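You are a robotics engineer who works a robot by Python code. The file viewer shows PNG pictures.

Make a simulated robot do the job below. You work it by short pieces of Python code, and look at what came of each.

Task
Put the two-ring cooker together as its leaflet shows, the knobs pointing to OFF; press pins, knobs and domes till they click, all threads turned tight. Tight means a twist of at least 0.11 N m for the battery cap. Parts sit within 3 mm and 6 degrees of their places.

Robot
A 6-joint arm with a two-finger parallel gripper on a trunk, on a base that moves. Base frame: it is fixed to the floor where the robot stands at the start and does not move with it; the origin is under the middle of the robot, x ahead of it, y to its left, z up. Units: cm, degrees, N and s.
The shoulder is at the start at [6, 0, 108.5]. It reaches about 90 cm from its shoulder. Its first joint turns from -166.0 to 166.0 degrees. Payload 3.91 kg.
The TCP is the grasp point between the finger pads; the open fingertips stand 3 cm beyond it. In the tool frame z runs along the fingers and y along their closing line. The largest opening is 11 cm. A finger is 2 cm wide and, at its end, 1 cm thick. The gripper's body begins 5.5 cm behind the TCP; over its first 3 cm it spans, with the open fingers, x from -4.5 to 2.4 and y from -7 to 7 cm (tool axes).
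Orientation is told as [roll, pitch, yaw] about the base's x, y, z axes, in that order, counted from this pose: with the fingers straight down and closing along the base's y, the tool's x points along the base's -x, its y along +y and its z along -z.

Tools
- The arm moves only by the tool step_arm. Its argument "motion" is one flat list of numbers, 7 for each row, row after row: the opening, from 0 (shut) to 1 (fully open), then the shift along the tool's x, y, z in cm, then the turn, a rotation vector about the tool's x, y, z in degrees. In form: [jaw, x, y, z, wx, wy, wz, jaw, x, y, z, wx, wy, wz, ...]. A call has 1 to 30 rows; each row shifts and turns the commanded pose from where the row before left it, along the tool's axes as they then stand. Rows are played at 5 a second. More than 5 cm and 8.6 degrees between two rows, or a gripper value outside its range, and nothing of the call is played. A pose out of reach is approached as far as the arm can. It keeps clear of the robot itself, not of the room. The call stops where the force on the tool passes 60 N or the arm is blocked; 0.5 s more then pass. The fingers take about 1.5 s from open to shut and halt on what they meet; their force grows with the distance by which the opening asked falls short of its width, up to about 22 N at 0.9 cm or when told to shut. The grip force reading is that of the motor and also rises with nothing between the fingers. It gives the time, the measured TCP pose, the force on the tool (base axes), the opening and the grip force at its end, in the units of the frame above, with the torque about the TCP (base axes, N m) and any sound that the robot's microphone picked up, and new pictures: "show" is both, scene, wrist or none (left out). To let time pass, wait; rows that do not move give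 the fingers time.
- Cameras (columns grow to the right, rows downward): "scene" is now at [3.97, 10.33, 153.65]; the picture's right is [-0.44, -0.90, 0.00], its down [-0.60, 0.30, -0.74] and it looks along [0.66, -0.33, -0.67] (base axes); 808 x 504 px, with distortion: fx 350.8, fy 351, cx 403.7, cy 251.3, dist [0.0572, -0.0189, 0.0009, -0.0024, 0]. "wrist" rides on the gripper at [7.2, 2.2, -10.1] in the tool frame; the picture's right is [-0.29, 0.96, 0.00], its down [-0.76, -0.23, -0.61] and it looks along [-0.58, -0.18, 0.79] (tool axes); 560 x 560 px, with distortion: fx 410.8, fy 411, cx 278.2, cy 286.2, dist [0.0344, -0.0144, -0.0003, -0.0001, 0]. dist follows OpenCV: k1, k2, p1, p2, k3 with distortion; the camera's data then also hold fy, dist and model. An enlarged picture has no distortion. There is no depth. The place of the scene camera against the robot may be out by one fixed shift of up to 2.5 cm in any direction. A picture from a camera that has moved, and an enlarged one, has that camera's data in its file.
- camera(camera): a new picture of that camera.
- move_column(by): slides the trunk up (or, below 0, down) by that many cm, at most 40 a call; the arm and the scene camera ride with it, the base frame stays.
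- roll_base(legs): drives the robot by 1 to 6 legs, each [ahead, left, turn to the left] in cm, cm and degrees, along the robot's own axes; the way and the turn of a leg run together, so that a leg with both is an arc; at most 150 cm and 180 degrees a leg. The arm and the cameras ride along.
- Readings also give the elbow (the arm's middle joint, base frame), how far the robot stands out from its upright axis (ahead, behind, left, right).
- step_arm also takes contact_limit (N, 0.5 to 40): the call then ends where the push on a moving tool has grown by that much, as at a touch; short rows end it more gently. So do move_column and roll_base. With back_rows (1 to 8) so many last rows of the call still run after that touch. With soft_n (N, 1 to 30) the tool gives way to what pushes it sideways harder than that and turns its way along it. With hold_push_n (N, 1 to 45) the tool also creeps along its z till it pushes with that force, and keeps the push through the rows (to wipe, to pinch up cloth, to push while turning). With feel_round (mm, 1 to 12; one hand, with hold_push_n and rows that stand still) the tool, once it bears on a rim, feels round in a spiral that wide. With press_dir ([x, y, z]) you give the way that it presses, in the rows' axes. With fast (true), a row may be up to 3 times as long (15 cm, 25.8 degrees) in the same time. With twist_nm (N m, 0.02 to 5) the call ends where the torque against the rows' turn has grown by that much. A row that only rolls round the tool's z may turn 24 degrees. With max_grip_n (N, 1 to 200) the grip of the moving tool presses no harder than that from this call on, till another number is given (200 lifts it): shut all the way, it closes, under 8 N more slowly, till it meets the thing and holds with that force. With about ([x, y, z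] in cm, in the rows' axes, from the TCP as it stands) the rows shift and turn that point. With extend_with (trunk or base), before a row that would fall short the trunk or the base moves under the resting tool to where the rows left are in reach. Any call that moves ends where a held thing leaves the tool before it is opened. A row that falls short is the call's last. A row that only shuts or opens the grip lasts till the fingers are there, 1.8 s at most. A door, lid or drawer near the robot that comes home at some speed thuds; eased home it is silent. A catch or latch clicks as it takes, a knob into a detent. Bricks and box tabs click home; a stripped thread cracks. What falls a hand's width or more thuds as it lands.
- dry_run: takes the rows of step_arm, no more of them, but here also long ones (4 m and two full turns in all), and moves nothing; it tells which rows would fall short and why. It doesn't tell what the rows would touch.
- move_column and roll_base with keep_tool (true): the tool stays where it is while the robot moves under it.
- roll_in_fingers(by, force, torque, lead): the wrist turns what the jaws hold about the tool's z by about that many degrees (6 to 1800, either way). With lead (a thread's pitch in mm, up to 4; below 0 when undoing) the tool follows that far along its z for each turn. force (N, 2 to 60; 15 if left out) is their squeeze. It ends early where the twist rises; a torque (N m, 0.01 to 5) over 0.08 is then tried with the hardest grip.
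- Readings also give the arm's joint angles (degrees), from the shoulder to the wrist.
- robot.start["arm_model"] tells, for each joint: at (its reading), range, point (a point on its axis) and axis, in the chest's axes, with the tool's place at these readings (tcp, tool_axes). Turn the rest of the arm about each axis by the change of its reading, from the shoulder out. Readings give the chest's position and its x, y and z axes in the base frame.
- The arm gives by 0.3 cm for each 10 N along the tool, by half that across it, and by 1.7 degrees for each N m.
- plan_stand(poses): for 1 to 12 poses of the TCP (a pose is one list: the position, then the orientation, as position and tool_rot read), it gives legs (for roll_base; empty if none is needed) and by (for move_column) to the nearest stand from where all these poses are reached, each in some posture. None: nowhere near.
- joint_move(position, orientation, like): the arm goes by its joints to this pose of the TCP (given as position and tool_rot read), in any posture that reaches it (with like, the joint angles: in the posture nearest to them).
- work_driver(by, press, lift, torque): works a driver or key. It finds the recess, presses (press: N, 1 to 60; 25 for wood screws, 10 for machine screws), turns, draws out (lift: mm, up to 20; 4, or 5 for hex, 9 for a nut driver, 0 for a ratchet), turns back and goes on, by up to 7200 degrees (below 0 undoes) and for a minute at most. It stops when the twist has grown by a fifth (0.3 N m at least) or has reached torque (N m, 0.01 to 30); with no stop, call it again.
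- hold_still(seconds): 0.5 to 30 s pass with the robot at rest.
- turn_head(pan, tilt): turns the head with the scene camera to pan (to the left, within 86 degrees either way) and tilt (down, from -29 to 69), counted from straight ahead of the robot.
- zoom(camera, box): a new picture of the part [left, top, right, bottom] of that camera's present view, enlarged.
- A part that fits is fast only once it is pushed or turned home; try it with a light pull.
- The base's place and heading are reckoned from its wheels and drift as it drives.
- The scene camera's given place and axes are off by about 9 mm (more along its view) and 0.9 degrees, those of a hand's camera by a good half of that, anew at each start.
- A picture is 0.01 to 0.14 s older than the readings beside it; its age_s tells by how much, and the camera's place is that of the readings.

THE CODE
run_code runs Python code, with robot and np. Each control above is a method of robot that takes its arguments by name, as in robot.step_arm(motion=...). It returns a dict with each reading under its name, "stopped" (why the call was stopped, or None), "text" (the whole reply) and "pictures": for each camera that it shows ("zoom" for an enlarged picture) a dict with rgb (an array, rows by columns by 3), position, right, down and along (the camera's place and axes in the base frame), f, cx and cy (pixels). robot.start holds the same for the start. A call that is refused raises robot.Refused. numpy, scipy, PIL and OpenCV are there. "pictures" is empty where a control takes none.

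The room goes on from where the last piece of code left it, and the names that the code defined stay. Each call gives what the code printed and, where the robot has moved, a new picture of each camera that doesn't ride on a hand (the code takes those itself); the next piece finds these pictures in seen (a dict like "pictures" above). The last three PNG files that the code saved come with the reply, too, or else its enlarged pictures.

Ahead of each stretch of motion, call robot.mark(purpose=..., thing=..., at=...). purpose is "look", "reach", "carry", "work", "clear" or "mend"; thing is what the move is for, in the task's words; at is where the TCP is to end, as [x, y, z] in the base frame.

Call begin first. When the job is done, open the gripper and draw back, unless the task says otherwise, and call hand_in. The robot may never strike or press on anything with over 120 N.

Request:
begin()

```text
The code runs in /workdir/runs/start0.
time: 0.0
position: [26.31, -29.74, 117.15]
tool_rot: [0.0, 0.0, -0.1]
wrist_force: [-0.1, -0.2, -0.1]
wrist_torque: [0.01, -0.01, -0.03]
finger_gap: 11.0
grip_force: 0.1
joint angles: [55.7, 9.6, 0.0, 87.7, 0.0, 82.6, -55.7]
elbow: [7.62, -2.53, 145.04]
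trunk travel left (down, up): [-52.5, 6.5]
robot x, y, heading: [-0.02, 0.06, 0.0]
stands out: [31.7, 29.6, 29.6, 36.8]
chest position: [0.05, 0.0, 108.48]
chest axes: [[1.0, 0.0, -0.0001], [0.0, 1.0, 0.0001], [0.0001, -0.0001, 1.0]]
head pan, tilt: [-26.4, 42.4]
at 0 s; pictures: scene
```

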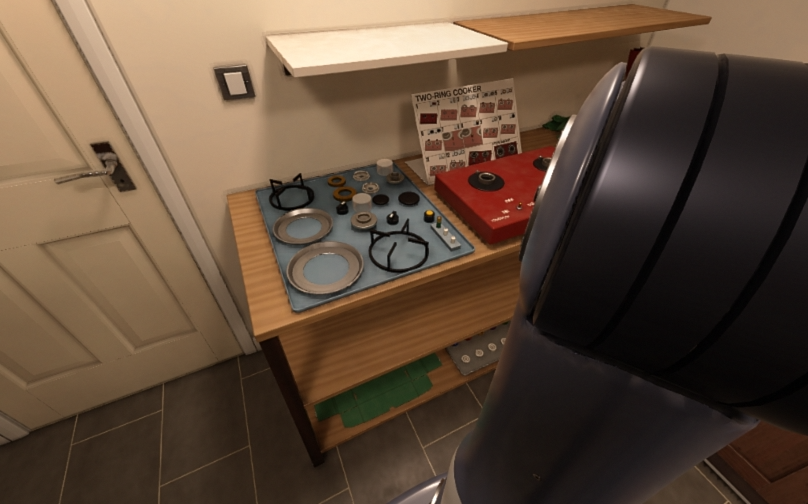

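```python
import numpy as np, json
from PIL import Image
print({k:(v if k not in('pictures',) else list(v.keys())) for k,v in robot.start.items()})
def save(p,name):
    Image.fromarray(p['rgb']).save(name)
r=robot.zoom(camera='scene',box=[400,70,540,190]); print(r['text']); p=r['pictures']['zoom']; print(p['rgb'].shape,{k:v for k,v in p.items() if k!='rgb'}); save(p,'a.png')
r=robot.zoom(camera='scene',box=[250,150,490,320]); p=r['pictures']['zoom']; save(p,'b.png')
r=robot.camera(camera='wrist'); p=r['pictures']['wrist']; save(p,'c.png')
```

```text
{'stopped': None, 'text': 'time: 0.0\nposition: [26.31, -29.74, 117.15]\ntool_rot: [0.0, 0.0, -0.1]\nwrist_force: [-0.1, -0.2, -0.1]\nwrist_torque: [0.01, -0.01, -0.03]\nfinger_gap: 11.0\ngrip_force: 0.1\njoint angles: [55.7, 9.6, 0.0, 87.7, 0.0, 82.6, -55.7]\nelbow: [7.62, -2.53, 145.04]\ntrunk travel left (down, up): [-52.5, 6.5]\nrobot x, y, heading: [-0.02, 0.06, 0.0]\nstands out: [31.7, 29.6, 29.6, 36.8]\nchest position: [0.05, 0.0, 108.48]\nchest axes: [[1.0, 0.0, -0.0001], [0.0, 1.0, 0.0001], [0.0001, -0.0001, 1.0]]\nhead pan, tilt: [-26.4, 42.4]', 'time': 0.0, 'position': [26.31, -29.74, 117.15], 'tool_rot': [0.0, 0.0, -0.1], 'wrist_force': [-0.1, -0.2, -0.1], 'wrist_torque': [0.01, -0.01, -0.03], 'finger_gap': 11.0, 'grip_force': 0.1, 'joint angles': [55.7, 9.6, 0.0, 87.7, 0.0, 82.6, -55.7], 'elbow': [7.62, -2.53, 145.04], 'trunk travel left (down, up)': [-52.5, 6.5], 'robot x, y, heading': [-0.02, 0.06, 0.0], 'stands out': [31.7, 29.6, 29.6, 36.8], 'chest position': [0.05, 0.0, 108.48], 'chest axes': [[1.0, 0.0, -0.0001], [0.0, 1.0, 0.0001], [0.0001, -0.0001, 1.0]], 'head pan, tilt': [-26.4, 42.4], 'pictures': ['scene', 'wrist'], 'arm_model': {'at': [55.73, 9.62, 0.0, 87.75, 0.0, 82.63, -55.73], 'range': [[-164.0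, 164.0], [-84.0, 118.0], [0.0, 0.0], [2.0, 152.0], [-164.0, 164.0], [-115.0, 115.0], [-172.0, 172.0]], 'point': [[5.99, 0.01, -16.55], [5.99, 0.01, 0.02], [7.02, -1.5, 10.78], [7.75, -2.57, 36.41], [13.54, -11.07, 32.05], [26.3, -29.79, 29.12], [26.3, -29.8, 22.12]], 'axis': [[0.0001, -0.0001, -1.0], [0.8264, 0.563, 0.0], [0.0, 0.0, 0.0], [0.8264, 0.563, 0.0], [0.5584, -0.8196, -0.1282], [0.8264, 0.563, -0.0001], [0.0, -0.0001, -1.0]], 'slides': [False, False, False, False, False, False, False], 'tcp': [26.3, -29.8, 8.62], 'tool_axes': [[-1.0, 0.0, 0.0], [0.0, 1.0, -0.0001], [0.0, -0.0001, -1.0]]}}
4.29 times; it has an f, cx and cy of its own
(507, 808, 3) {'position': array([  3.97,  10.33, 153.65]), 'right': array([-0.4443, -0.8959,  0.    ]), 'down': array([-0.6038,  0.2994, -0.7388]), 'along': array([ 0.6619, -0.3282, -0.6739]), 'f': 1503.5, 'cx': 121.6, 'cy': 767.3, 'age_s': 0.026}
at 0 s; pictures: a.png, b.png, c.png
```

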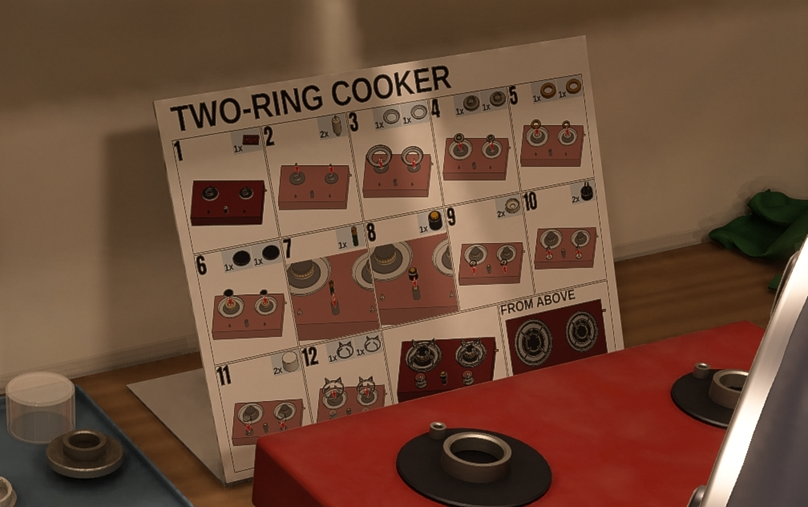

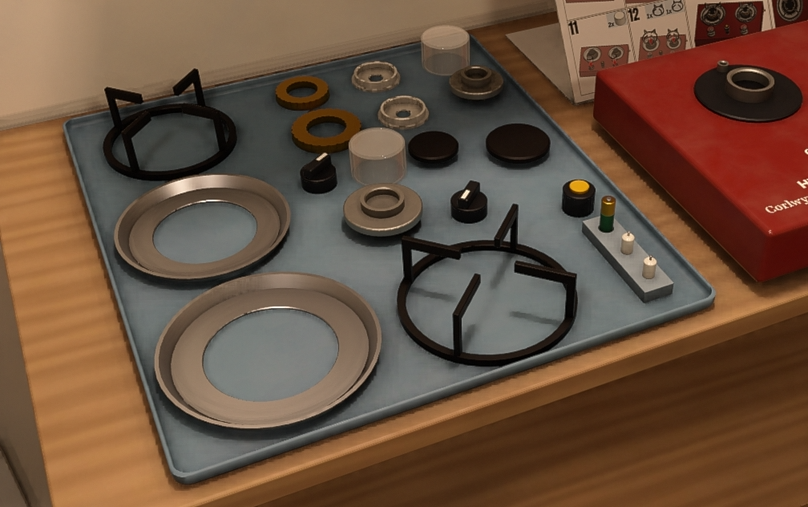

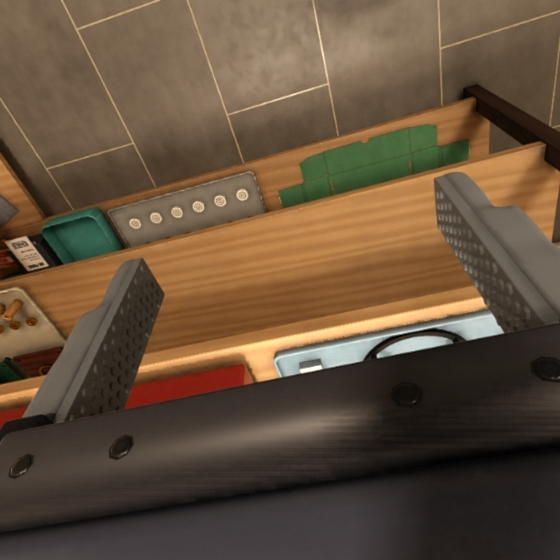

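```python
def Z(box,name,cam='scene',up=1):
    r=robot.zoom(camera=cam,box=box); p=r['pictures']['zoom']
    im=Image.fromarray(p['rgb'])
    if up!=1: im=im.resize((int(im.width*up),int(im.height*up)),Image.LANCZOS)
    im.save(name); print(name,r['text'],p['rgb'].shape)
    return p
Z([410,85,475,135],'a.png',up=1.6)
Z([460,80,525,130],'b.png',up=1.6)
Z([415,118,485,180],'c.png',up=1.6)
```

```text
a.png 10.33 times; it has an f, cx and cy of its own (507, 808, 3)
b.png 10.30 times; it has an f, cx and cy of its own (507, 808, 3)
c.png 8.26 times; it has an f, cx and cy of its own (507, 808, 3)
at 0 s; pictures: a.png, b.png, c.png
```

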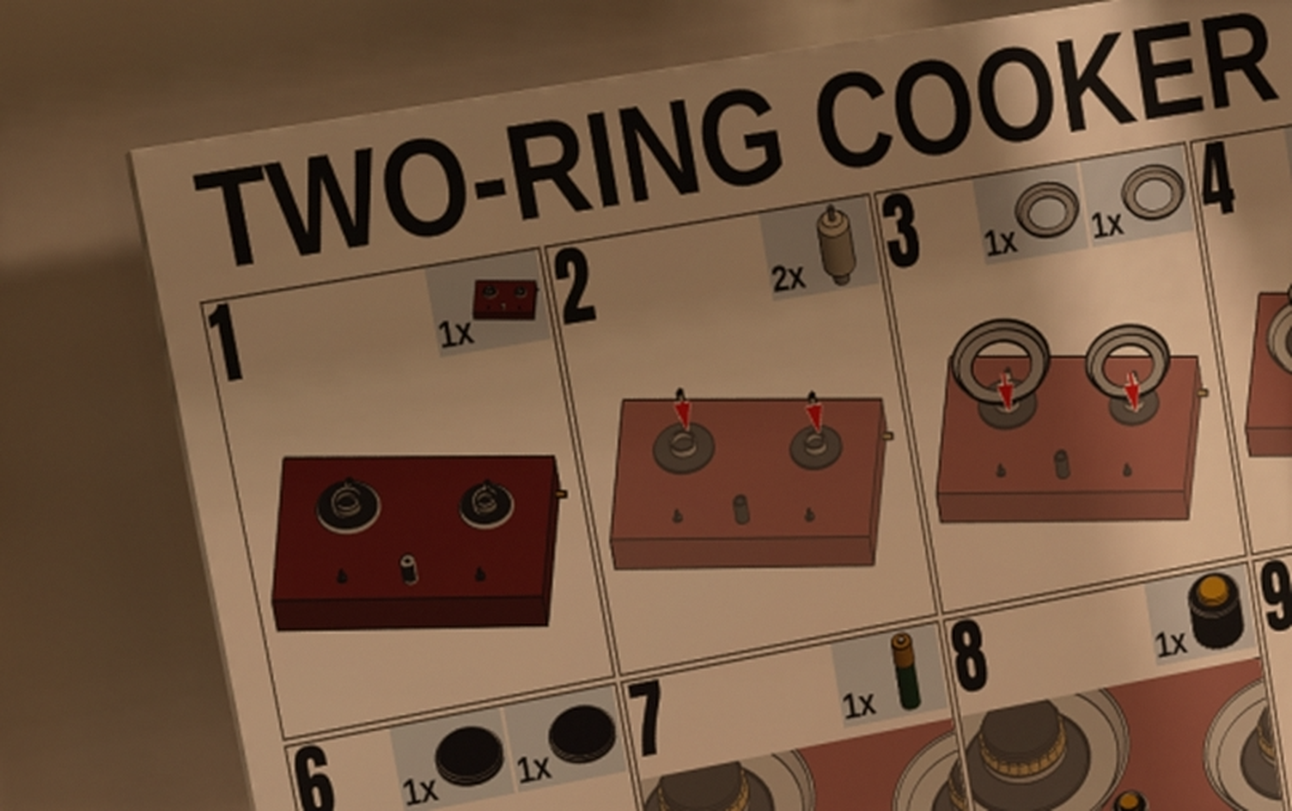

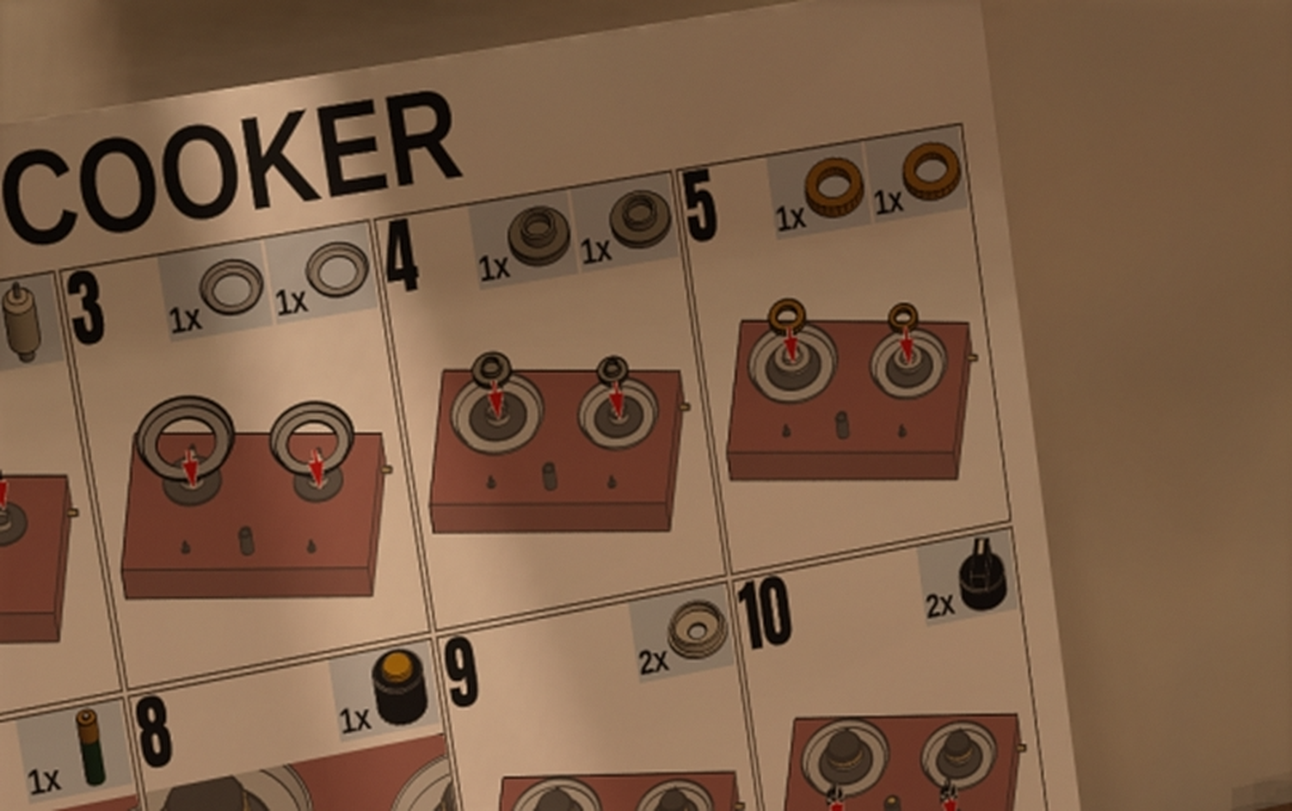

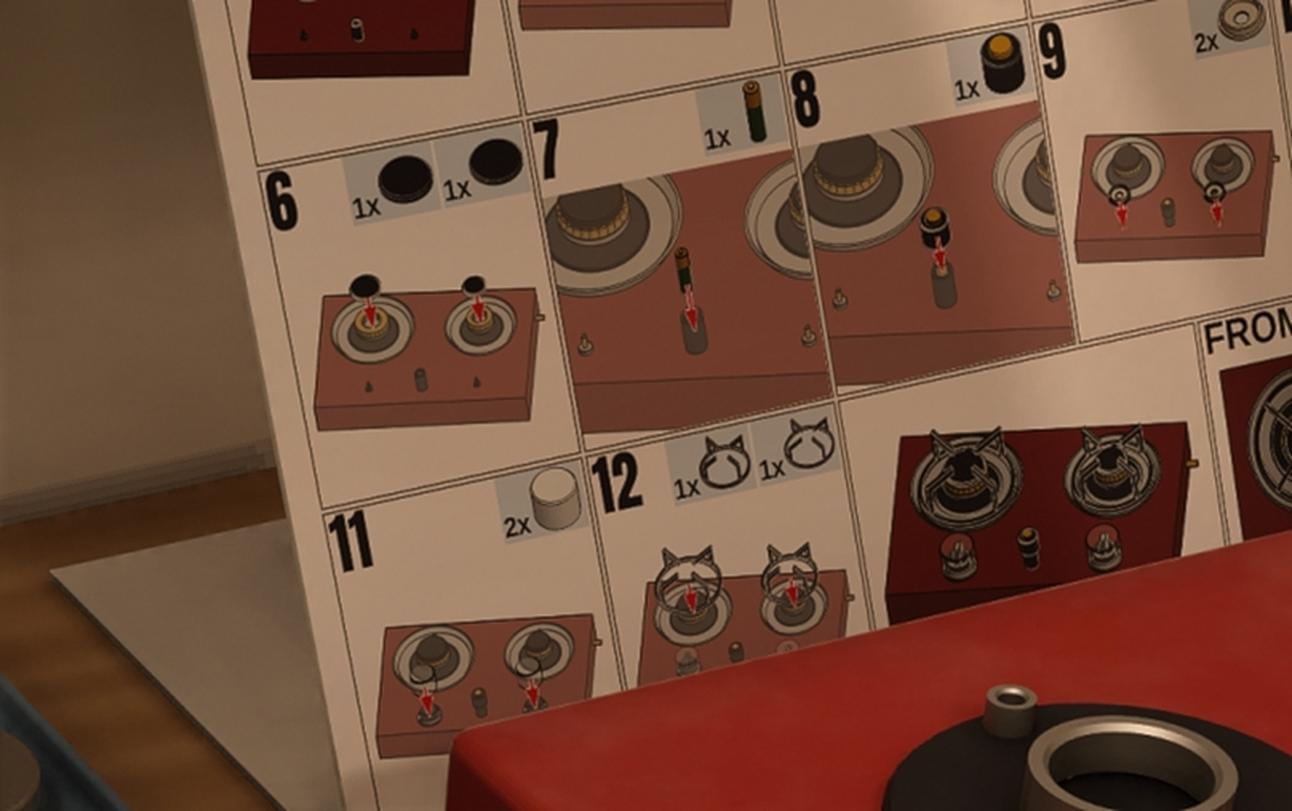

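```python
Z([465,115,530,170],'a.png',up=1.6)
Z([400,190,475,255],'b.png',up=1.6)
Z([325,155,410,225],'c.png',up=1.6)
```

```text
a.png 9.30 times; it has an f, cx and cy of its own (507, 808, 3)
b.png 7.80 times; it has an f, cx and cy of its own (507, 808, 3)
c.png 7.27 times; it has an f, cx and cy of its own (507, 808, 3)
at 0 s; pictures: a.png, b.png, c.png
```

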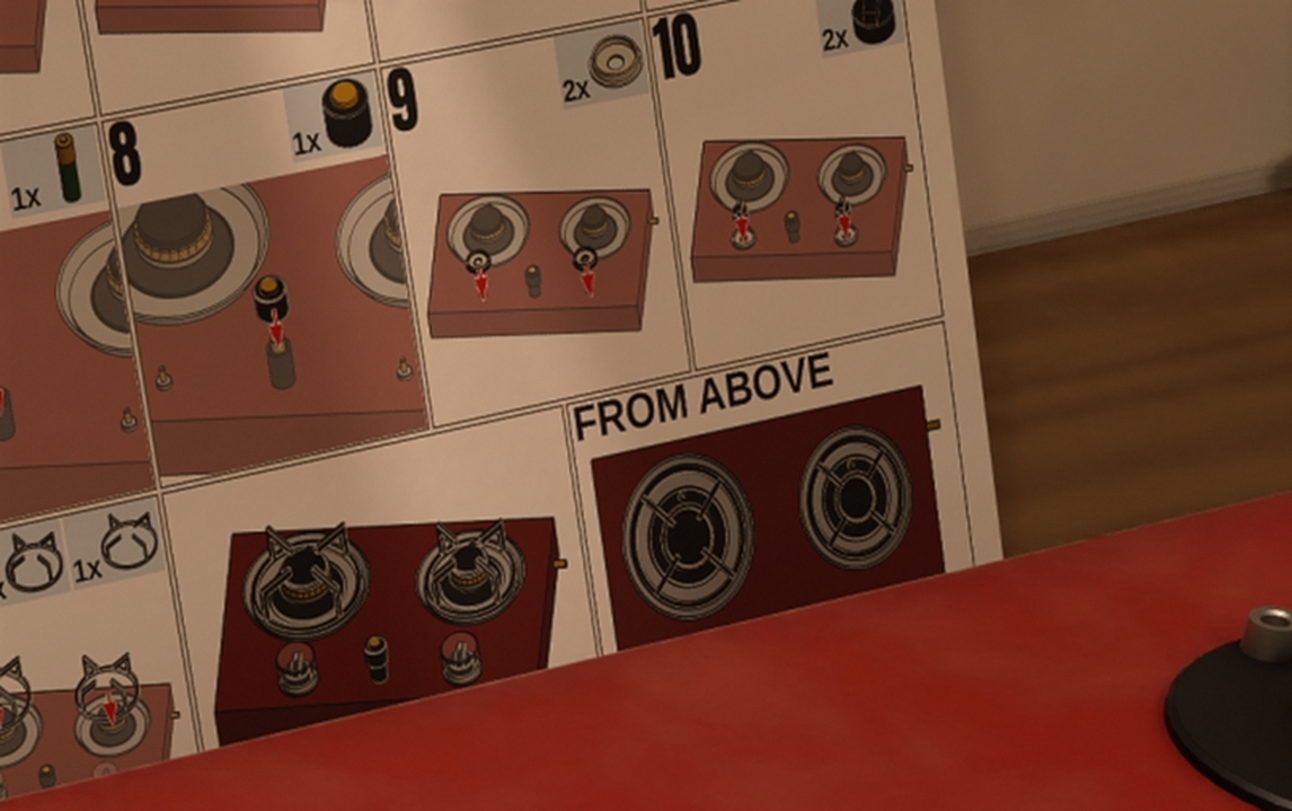

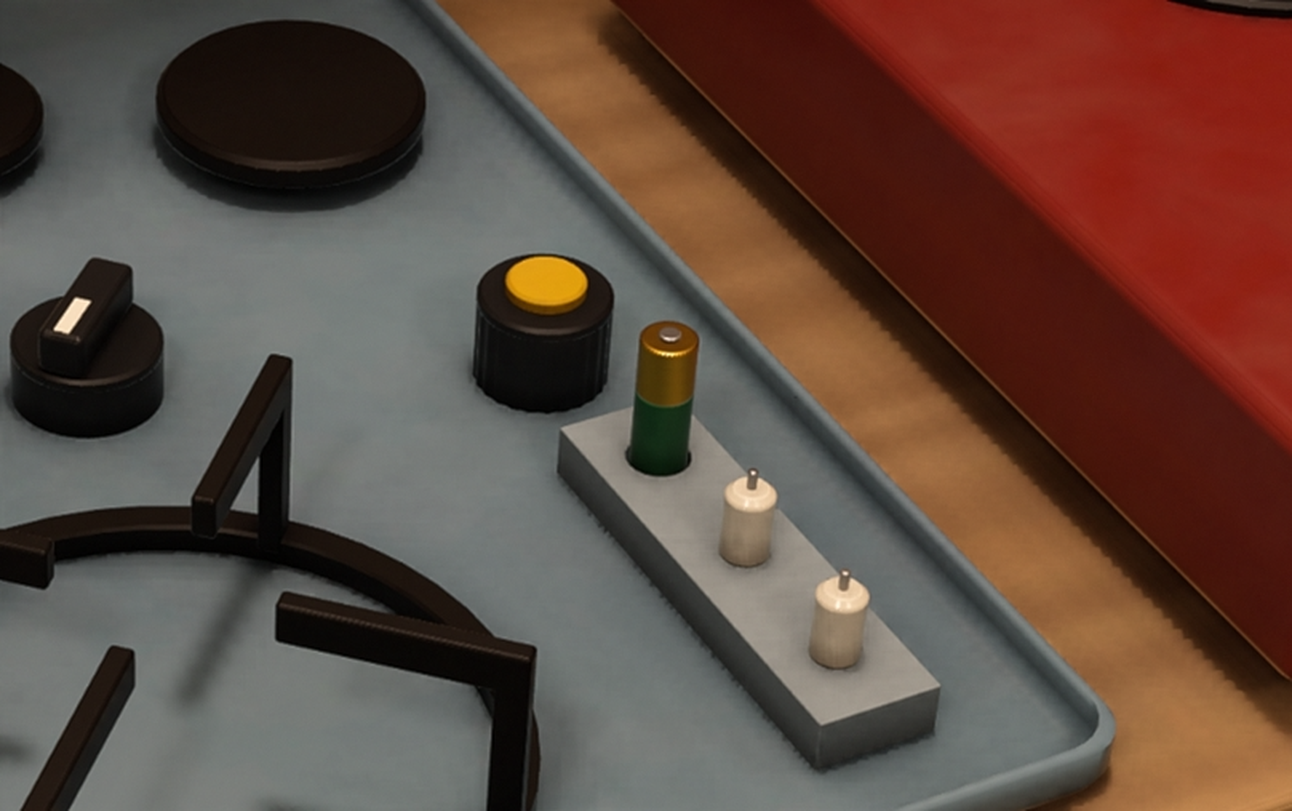

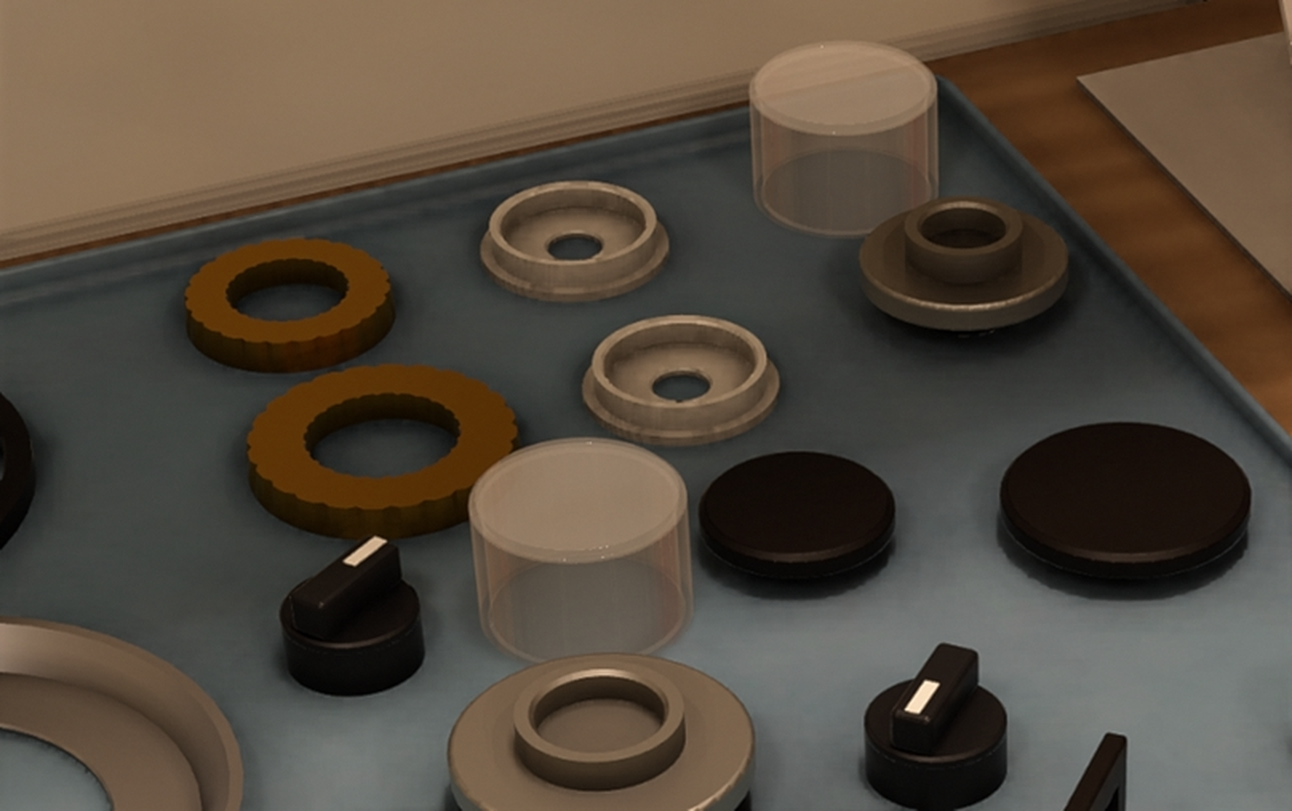

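```python
import cv2
from scipy.spatial.transform import Rotation as Rot
S0=robot.start['pictures']['scene']; W0=robot.start['pictures']['wrist']
print({k:v for k,v in S0.items() if k!='rgb'}); print({k:v for k,v in W0.items() if k!='rgb'})
def ray(p,u,v):
    if 'dist' in p and p['dist'] is not None:
        K=np.array([[p['f'],0,p['cx']],[0,p.get('fy',p['f']),p['cy']],[0,0,1.]])
        x,y=cv2.undistortPoints(np.array([[[u,v]]],float),K,np.array(p['dist'],float))[0,0]
    else:
        x,y=(u-p['cx'])/p['f'],(v-p['cy'])/p['f']
    d=np.array(p['right'])*x+np.array(p['down'])*y+np.array(p['along'])
    return np.array(p['position'],float),d/np.linalg.norm(d)
def onz(p,u,v,z):
    o,d=ray(p,u,v); return o+d*(z-o[2])/d[2]
def proj(p,P):
    P=np.atleast_2d(P)-np.array(p['position'])
    c=np.stack([P@np.array(p['right']),P@np.array(p['down']),P@np.array(p['along'])],1)
    x,y=c[:,0]/c[:,2],c[:,1]/c[:,2]
    if 'dist' in p and p['dist'] is not None:
        k1,k2,p1,p2,k3=p['dist']; r2=x*x+y*y; s=1+k1*r2+k2*r2**2+k3*r2**3
        x,y=x*s+2*p1*x*y+p2*(r2+2*x*x),y*s+p1*(r2+2*y*y)+2*p2*x*y
    return np.stack([x*p['f']+p['cx'],y*p.get('fy',p['f'])+p['cy']],1)
def tri(obs):
    A=np.zeros((3,3));b=np.zeros(3);rs=[]
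    for p,u,v in obs:
        o,d=ray(p,u,v);M=np.eye(3)-np.outer(d,d);A+=M;b+=M@o;rs.append((o,M))
    X=np.linalg.solve(A,b)
    return X,[round(float(np.linalg.norm(M@(X-o))),2) for o,M in rs]
np.set_printoptions(precision=2,suppress=True)
print('foot',onz(S0,318,465,0))
print('tray corner',tri([(S0,472,250),(W0,275,352)]))
print('cooker corner bottom',tri([(S0,490,243),(W0,245,365)]))
for z in (80,85,90):
    print(z,[onz(S0,u,v,z) for u,v in [(254,335),(227,194),(297,311),(472,250),(257,190),(392,160)]])
Z([430,140,560,260],'a.png',up=1.6)
Z([200,0,720,260],'b.png',up=1.6)
```

```text
{'position': array([  3.97,  10.33, 153.65]), 'right': array([-0.4443, -0.8959,  0.    ]), 'down': array([-0.6038,  0.2994, -0.7388]), 'along': array([ 0.6619, -0.3282, -0.6739]), 'f': 350.8, 'cx': 403.7, 'cy': 251.3, 'fy': 351.0, 'dist': array([ 0.0572, -0.0189,  0.0009, -0.0024,  0.    ]), 'model': 'radial', 'age_s': 0.026}
{'position': array([ 19.15, -27.62, 127.08]), 'right': array([0.2912, 0.9567, 0.0021]), 'down': array([ 0.7584, -0.2322,  0.609 ]), 'along': array([ 0.583 , -0.1757, -0.7932]), 'f': 410.8, 'cx': 278.2, 'cy': 286.2, 'fy': 411.0, 'dist': array([ 0.0344, -0.0144, -0.0003, -0.0001,  0.    ]), 'model': 'radial', 'age_s': 0.022}
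foot [60.31 19.04  0.  ]
tray corner (array([ 63.16, -41.44,  84.15]), [0.5, 0.5])
cooker corner bottom (array([ 60.39, -45.02,  87.89]), [0.31, 0.31])
80 [array([65.4 , 20.62, 80.  ]), array([133.88,  19.24,  80.  ]), array([67.99,  9.62, 80.  ]), array([ 67.37, -44.94,  80.  ]), array([131.97,   8.95,  80.  ]), array([131.18, -47.11,  80.  ])]
85 [array([61.23, 19.92, 85.  ]), array([125.06,  18.63,  85.  ]), array([63.64,  9.67, 85.  ]), array([ 63.06, -41.18,  85.  ]), array([123.28,   9.04,  85.  ]), array([122.54, -43.21,  85.  ])]
90 [array([57.06, 19.22, 90.  ]), array([116.24,  18.03,  90.  ]), array([59.29,  9.71, 90.  ]), array([ 58.76, -37.43,  90.  ]), array([114.59,   9.14,  90.  ]), array([113.91, -39.31,  90.  ])]
a.png 4.24 times; it has an f, cx and cy of its own (507, 808, 3)
b.png 1.59 times; it has an f, cx and cy of its own (507, 808, 3)
at 0 s; pictures: a.png, b.png
```

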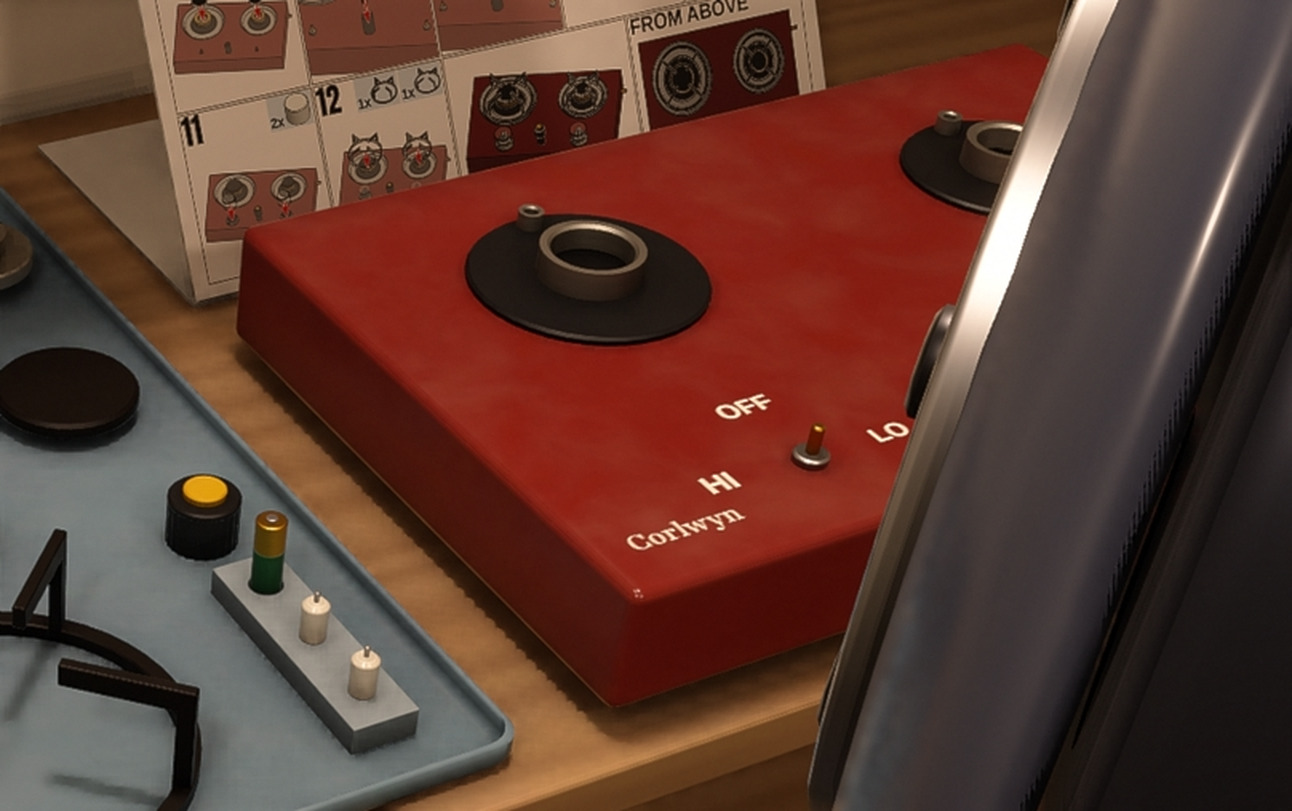

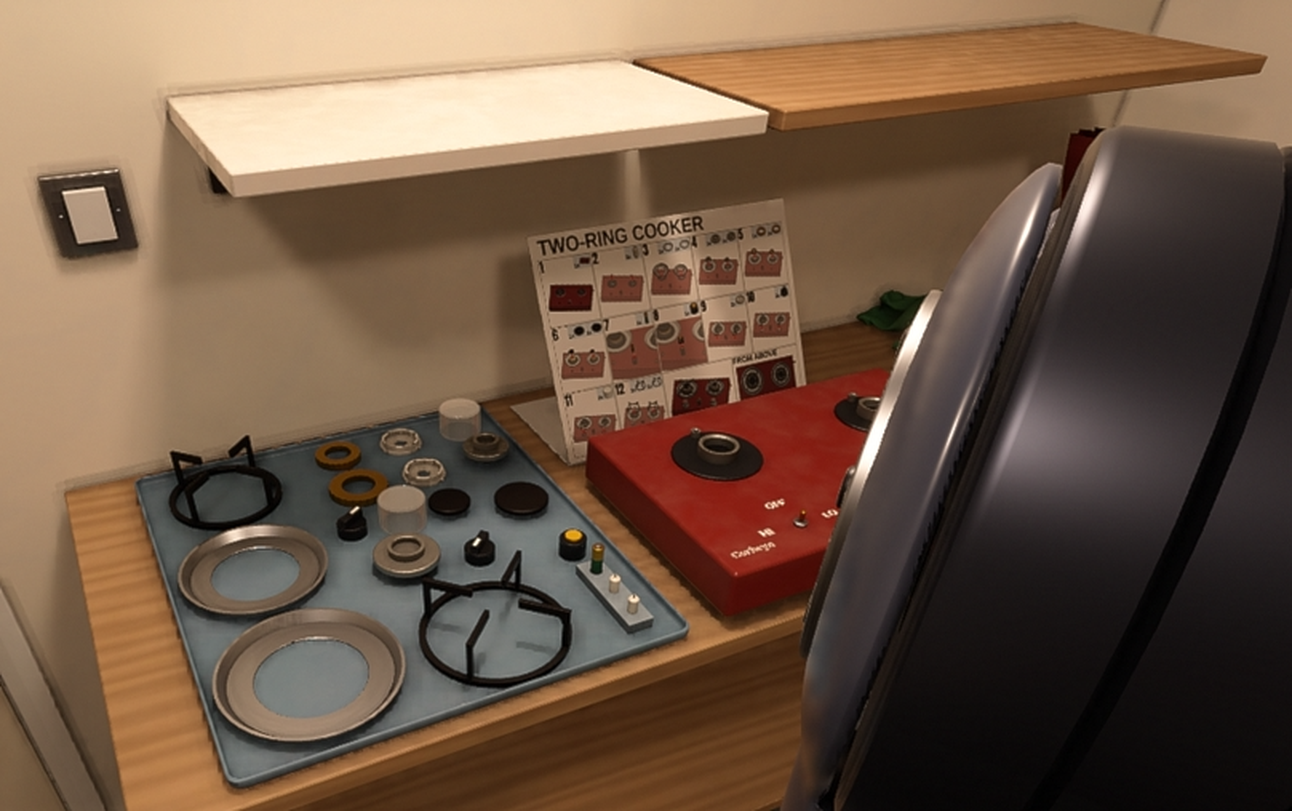

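```python
pts={'tray big':(325,268),'tray small':(303,227),'sup big':(399,252),'sup small':(292,198),'ring small':(337,182),'ring big':(344,194),'bez1':(362,177),'bez2':(371,189),'dome far':(385,172),'dome near':(363,207),'base small':(395,180),'base big':(364,222),'cap small':(381,201),'cap big':(409,200),'knob1':(342,211),'knob2':(393,220),'batcap':(430,219),'bat':(438,226),'pin1':(445,235),'pin2':(452,243)}
for k,(u,v) in pts.items(): print(k,onz(S0,u,v,86.5))
print('cooker top z93',[onz(S0,u,v,93.5) for u,v in [(434,178),(493,223),(486,181),(545,163),(519,208)]])
def onx(p,u,v,x):
    o,d=ray(p,u,v); return o+d*(x-o[0])/d[0]
for x in (118,122,125):
    a=onx(S0,266,37,x); print('shelf',a,onz(S0,292,70,a[2]),onz(S0,507,42,a[2]),onz(S0,711,17,a[2]))
print('leaflet',onz(S0,426,184,86),onx(S0,412,94,108),onx(S0,513,79,108))
pw=Z([230,330,380,400],'a.png','wrist',1.5)
print(robot.plan_stand(poses=[[115,-37,89,0,0,0]])['text'])
print(robot.plan_stand(poses=[[70,-33,91,0,0,0],[85,-90,97,0,0,0]])['text'])
```

```text
tray big [73.36 -0.47 86.5 ]
tray small [93.45  0.27 86.5 ]
sup big [ 70.25 -21.05  86.5 ]
sup small [110.59  -0.48  86.5 ]
ring small [113.79 -17.32  86.5 ]
ring big [105.29 -16.97  86.5 ]
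bez1 [113.1  -26.66  86.5 ]
bez2 [104.14 -26.52  86.5 ]
dome far [112.68 -35.74  86.5 ]
dome near [ 95.23 -19.99  86.5 ]
base small [105.86 -36.67  86.5 ]
base big [ 87.58 -17.3   86.5 ]
cap small [ 95.8  -26.69  86.5 ]
cap big [ 92.16 -35.4   86.5 ]
knob1 [ 96.14 -13.08  86.5 ]
knob2 [ 84.51 -25.85  86.5 ]
batcap [ 79.79 -36.54  86.5 ]
bat [ 75.59 -36.99  86.5 ]
pin1 [ 70.91 -36.66  86.5 ]
pin2 [ 66.88 -36.59  86.5 ]
cooker top z93 [array([ 90.67, -43.81,  93.5 ]), array([ 62.47, -46.44,  93.5 ]), array([ 81.5 , -57.95,  93.5 ]), array([ 81.98, -83.14,  93.5 ]), array([ 64.9 , -57.57,  93.5 ])]
shelf [118.    -5.42 131.32] [ 86.64  -4.67 131.32] [ 86.11 -60.39 131.32] [  80.51 -135.1   131.32]
shelf [122.    -5.97 130.53] [ 89.54  -5.19 130.53] [ 88.99 -62.87 130.53] [  83.2  -140.2   130.53]
shelf [125.    -6.39 129.95] [ 91.72  -5.59 129.95] [ 91.15 -64.73 129.95] [  85.21 -144.02  129.95]
leaflet [ 99.17 -45.89  86.  ] [108.   -44.27 114.52] [108.   -84.99 113.41]
a.png 3.74 times; it has an f, cx and cy of its own (560, 560, 3)
legs: None
by: None
legs: [[22.5, -67.5, 0.0]]
by: 0.0
at 0 s; pictures: scene, a.png
```

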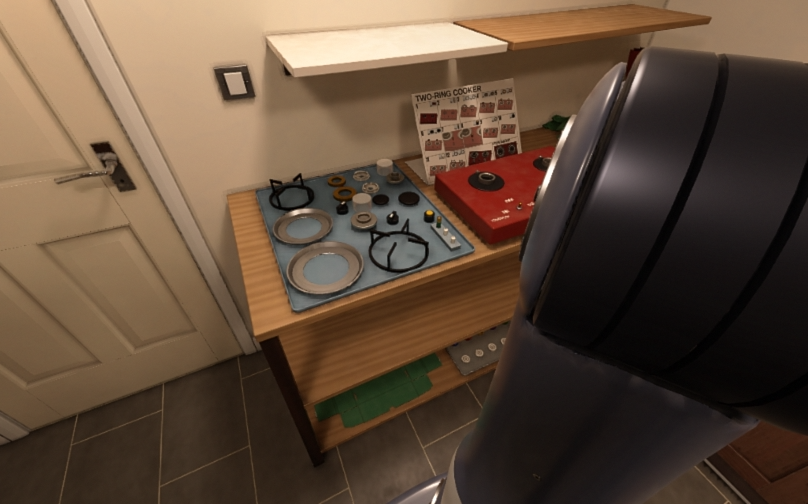

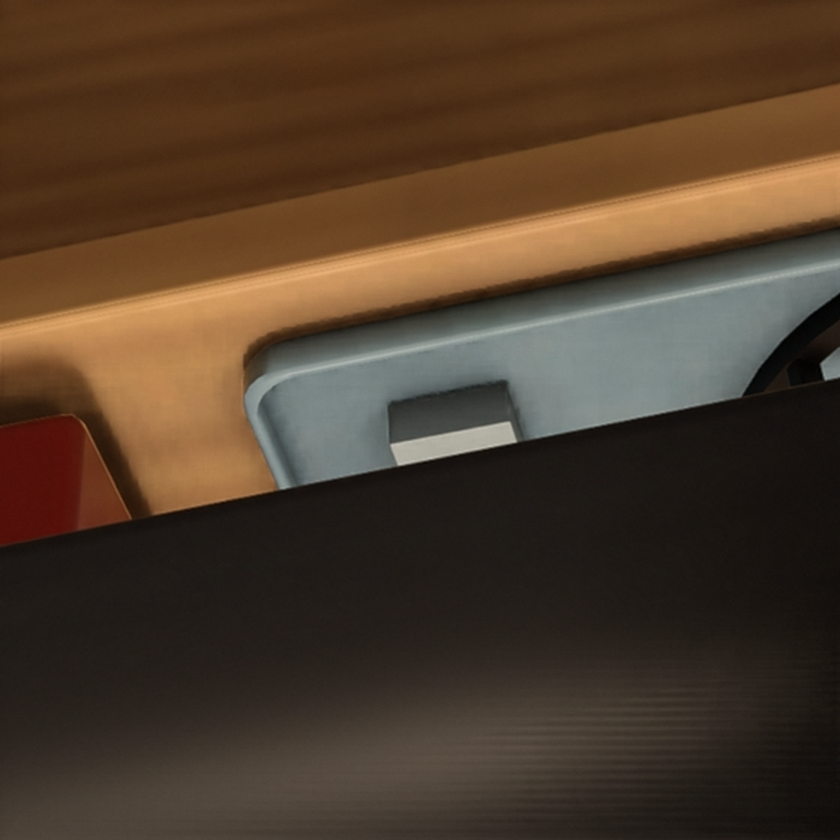

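```python
PIC={}
def scaled(p,up):
    q=dict(p); q['f']=p['f']*up; q['cx']=(p['cx']+.5)*up-.5; q['cy']=(p['cy']+.5)*up-.5
    if 'fy' in p: q['fy']=p['fy']*up
    q['rgb']=np.array(Image.fromarray(p['rgb']).resize((int(round(p['rgb'].shape[1]*up)),int(round(p['rgb'].shape[0]*up))),Image.LANCZOS))
    return q
def Z(box,name,cam='scene',up=1,gam=1.0):
    r=robot.zoom(camera=cam,box=[float(b) for b in box]); p=r['pictures']['zoom']
    if up!=1: p=scaled(p,up)
    PIC[name]=p
    im=p['rgb'] if gam==1 else (255*(p['rgb']/255.)**gam).astype(np.uint8)
    Image.fromarray(im).save(name+'.png')
    return p
a=Z([400,190,475,255],'s0blk',up=1.6); b=scaled(pw,1.5)
for s,w in [((820,724),(512,421)),((939,686),(391,441)),((820,768),(507,381)),((935,728),(388,403))]:
    print(tri([(a,*s),(b,*w)]))
print('cabinet',onz(S0,700,458,0),onz(S0,740,500,0), onz(W0,0,160,0),onz(W0,45,215,0))
Z([640,380,808,504],'a',gam=0.7)
Z([0,60,200,300],'b','wrist',gam=0.7)
```

```text
(array([ 64.46, -34.8 ,  86.94]), [0.18, 0.18])
(array([ 64.46, -38.04,  86.8 ]), [0.2, 0.2])
(array([ 64.21, -34.78,  85.79]), [0.18, 0.18])
(array([ 64.37, -38.04,  85.57]), [0.2, 0.2])
cabinet [  -2.29 -114.89    0.  ] [ -16.95 -114.18    0.  ] [  39.83 -124.21    0.  ] [  60.08 -122.84    0.  ]
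at 0 s; pictures: s0blk.png, a.png, b.png
```

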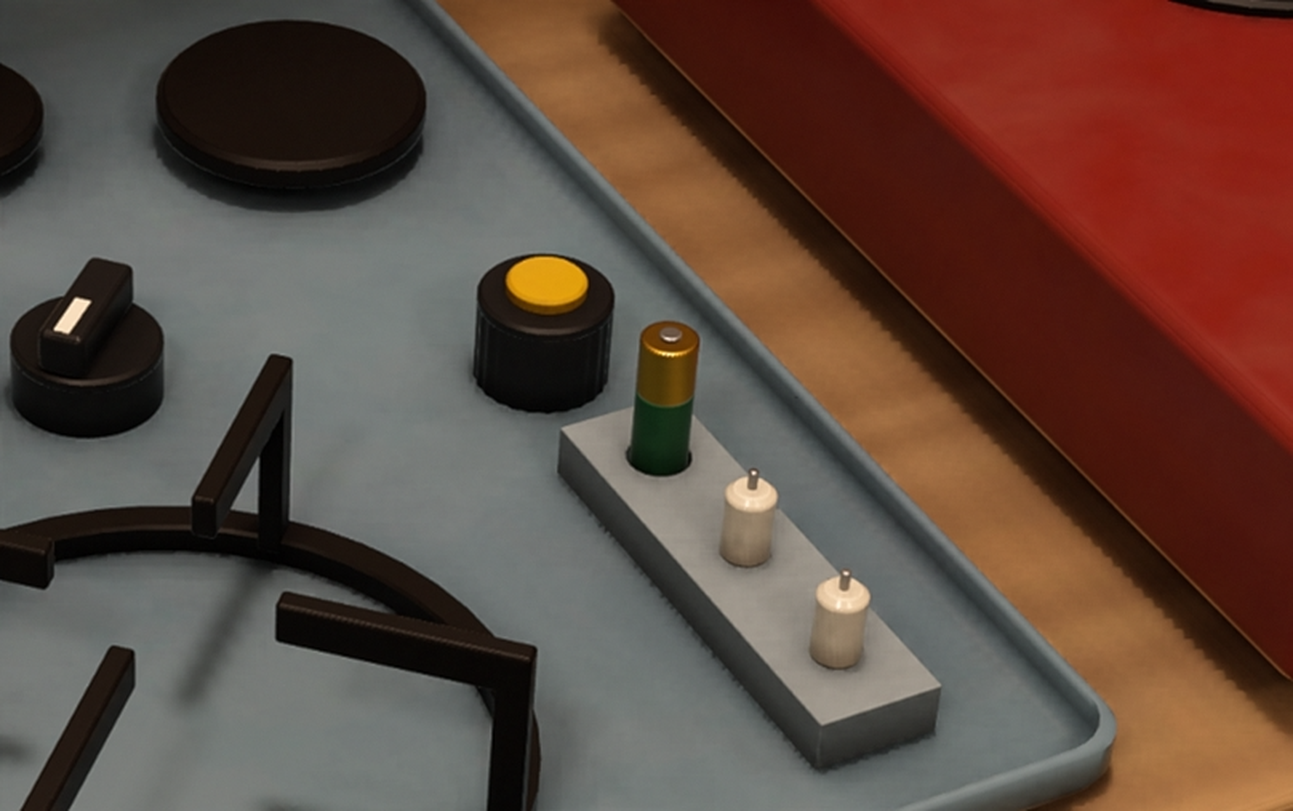

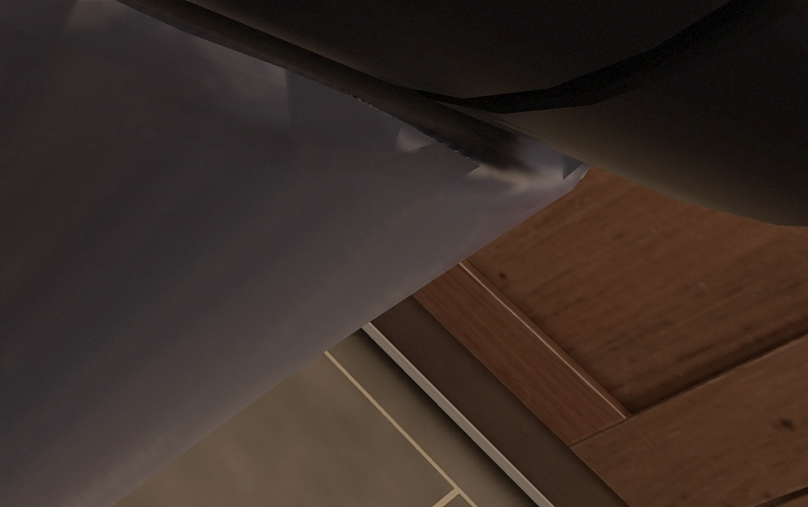

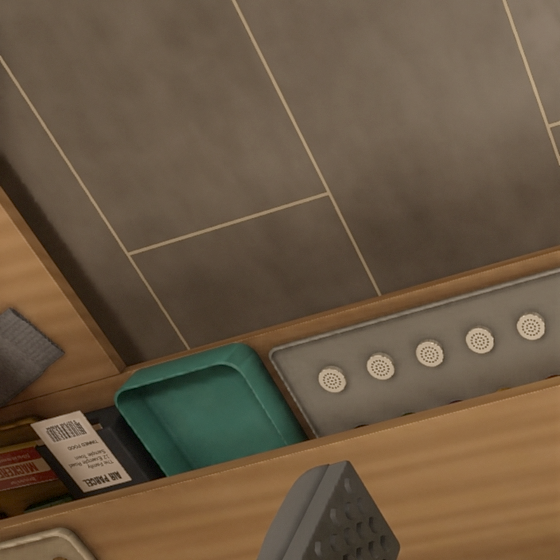

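```python
for z in (84.5,85.2,86):
    print(z,onz(b,0,328,z),onz(b,840,155,z),onz(S0,254,335,z),onz(S0,515,246,z))
# lower shelves' front edges, both cameras
Z([240,310,420,480],'a',up=1.3,gam=0.7)
Z([400,60,560,220],'b','wrist',up=1.3,gam=0.7)
Z([330,400,530,504],'c',up=1.0,gam=0.7)
```

```text
84.5 [ 59.44 -47.23  84.5 ] [ 59.83 -25.16  84.5 ] [61.64 19.99 84.5 ] [ 59.33 -53.95  84.5 ]
85.2 [ 58.78 -46.9   85.2 ] [ 59.16 -25.2   85.2 ] [61.06 19.89 85.2 ] [ 58.77 -53.3   85.2 ]
86 [ 58.03 -46.54  86.  ] [ 58.39 -25.25  86.  ] [60.39 19.78 86.  ] [ 58.13 -52.56  86.  ]
at 0 s; pictures: a.png, b.png, c.png
```

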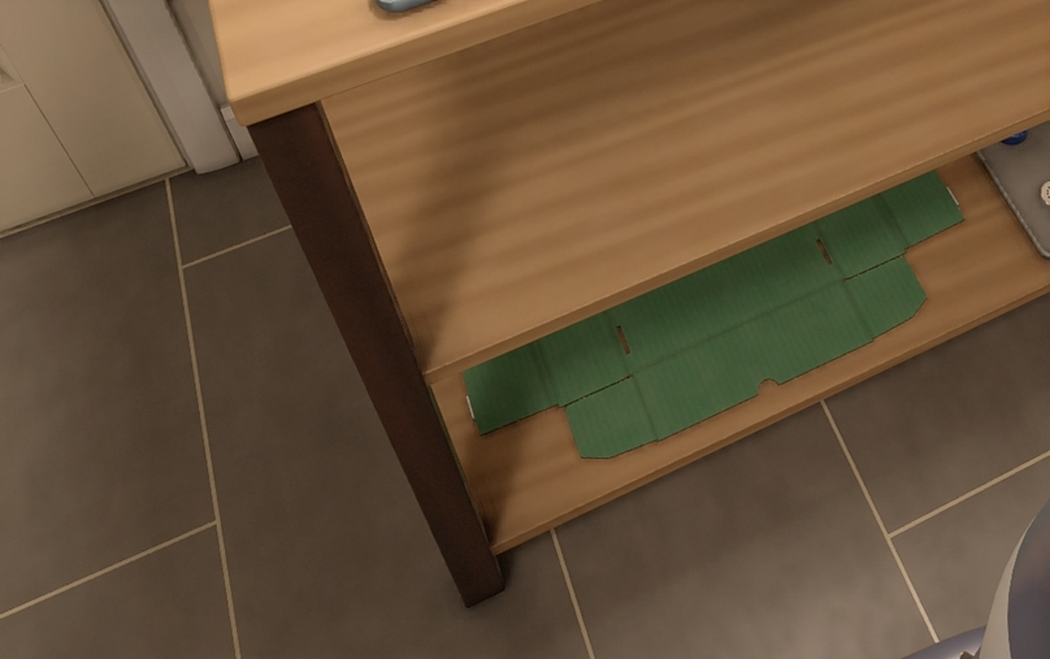

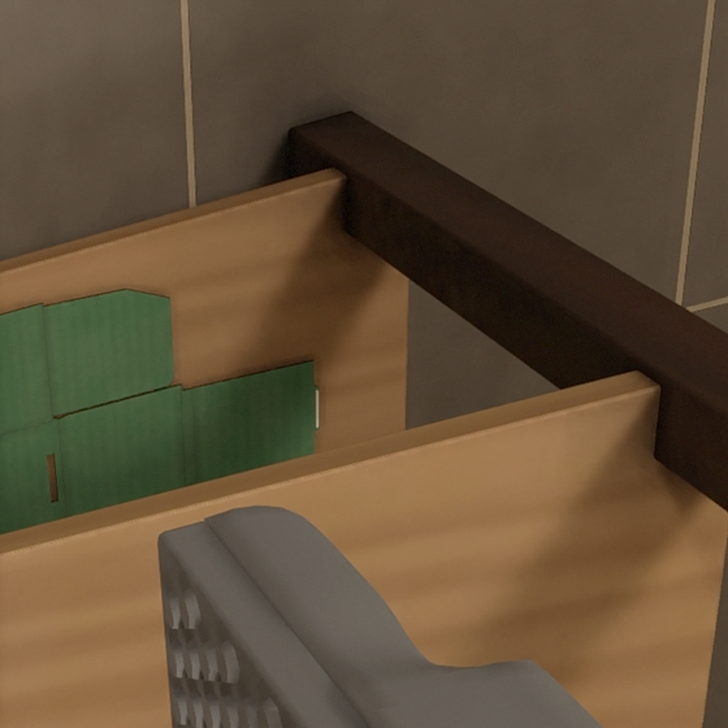

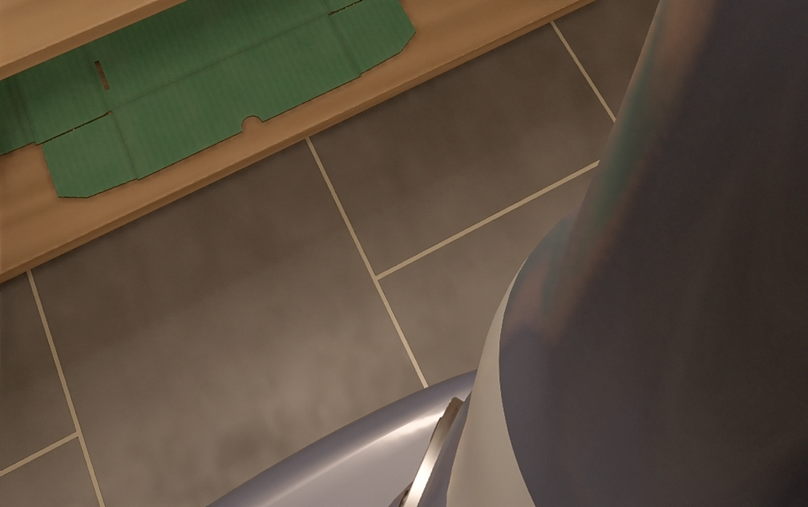

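```python
A=PIC['a'];B=PIC['b']
print(tri([(A,489,545),(B,345,177)]),tri([(A,424,372),(B,660,390)]),tri([(A,467,607),(B,351,112)]),tri([(A,504,590),(B,289,130)]))
print(onz(A,467,607,0),onz(B,351,112,0))
for z in(11,13):
    print(z,onz(A,489,545,z),onz(A,1050,278,z),onz(B,345,177,z),onz(W0,45,222,z))
```

```text
(array([63.18, 16.74,  3.74]), [0.12, 0.12]) (array([62.58, 16.04, 42.8 ]), [0.02, 0.02]) (array([62.81, 20.96, -6.9 ]), [0.02, 0.02]) (array([62.74, 17.08, -7.  ]), [0.07, 0.07])
[60.26 20.51  0.  ] [60.58 18.47  0.  ]
11 [60.43 16.45 11.  ] [ 59.35 -45.93  11.  ] [60.48 14.11 11.  ] [  58.63 -116.12   11.  ]
13 [59.64 16.36 13.  ] [ 58.57 -45.14  13.  ] [59.76 13.39 13.  ] [  57.95 -114.59   13.  ]
at 0 s; pictures: none, as the robot has not moved
```

```python
robot.mark(purpose='reach',thing='pin',at=[53.8,-72.7,117.2])
r=robot.roll_base(legs=[[27.5,-43,0]])
print(r['text'])
S1=r['pictures']['scene']
W1=robot.camera(camera='wrist')['pictures']['wrist']; save(W1,'w.png')
```

```text
time: 3.0
position: [54.44, -73.75, 117.06]
tool_rot: [0.0, 0.0, 0.0]
wrist_force: [0.4, -1.0, 0.2]
wrist_torque: [-0.01, 0.0, -0.01]
finger_gap: 11.0
grip_force: 0.1
joint angles: [55.7, 9.6, 0.0, 87.7, 0.0, 82.7, -55.7]
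elbow: [35.91, -46.54, 144.88]
trunk travel left (down, up): [-52.5, 6.5]
robot x, y, heading: [28.16, -43.79, 0.1]
stands out: [31.7, 29.6, 29.6, 36.8]
chest position: [28.11, -44.0, 108.36]
chest axes: [[1.0, 0.0021, 0.0], [-0.0021, 1.0, -0.0002], [0.0, 0.0002, 1.0]]
head pan, tilt: [-26.4, 42.4]
at 3 s; pictures: scene, w.png
```

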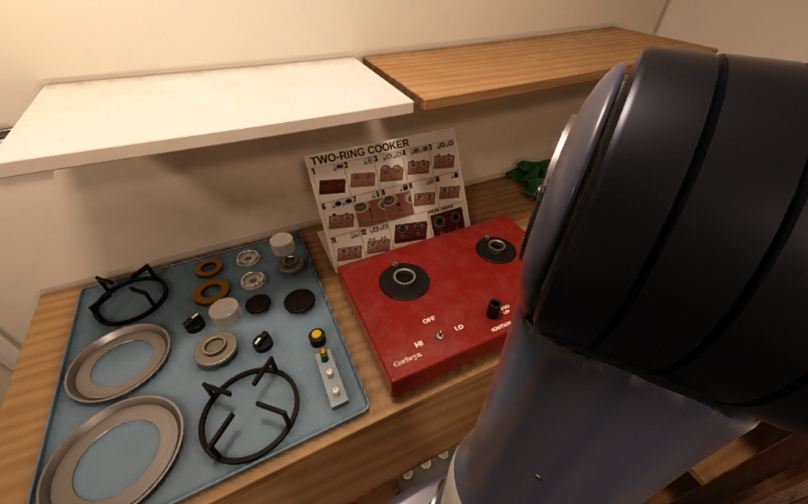

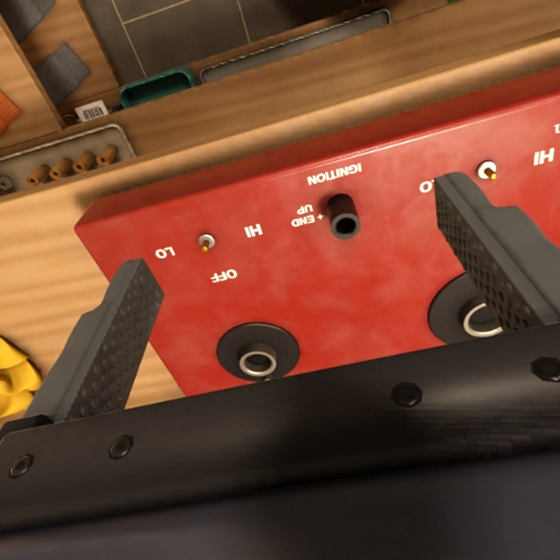

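```python
Z([160,195,260,295],'w1_spR','wrist',up=1.5,gam=0.8)
Z([440,125,540,225],'w1_spL','wrist',up=1.5,gam=0.8)
Z([295,165,395,265],'w1_tube','wrist',up=1.5,gam=0.7)
```

```text
at 3 s; pictures: w1_spR.png, w1_spL.png, w1_tube.png
```

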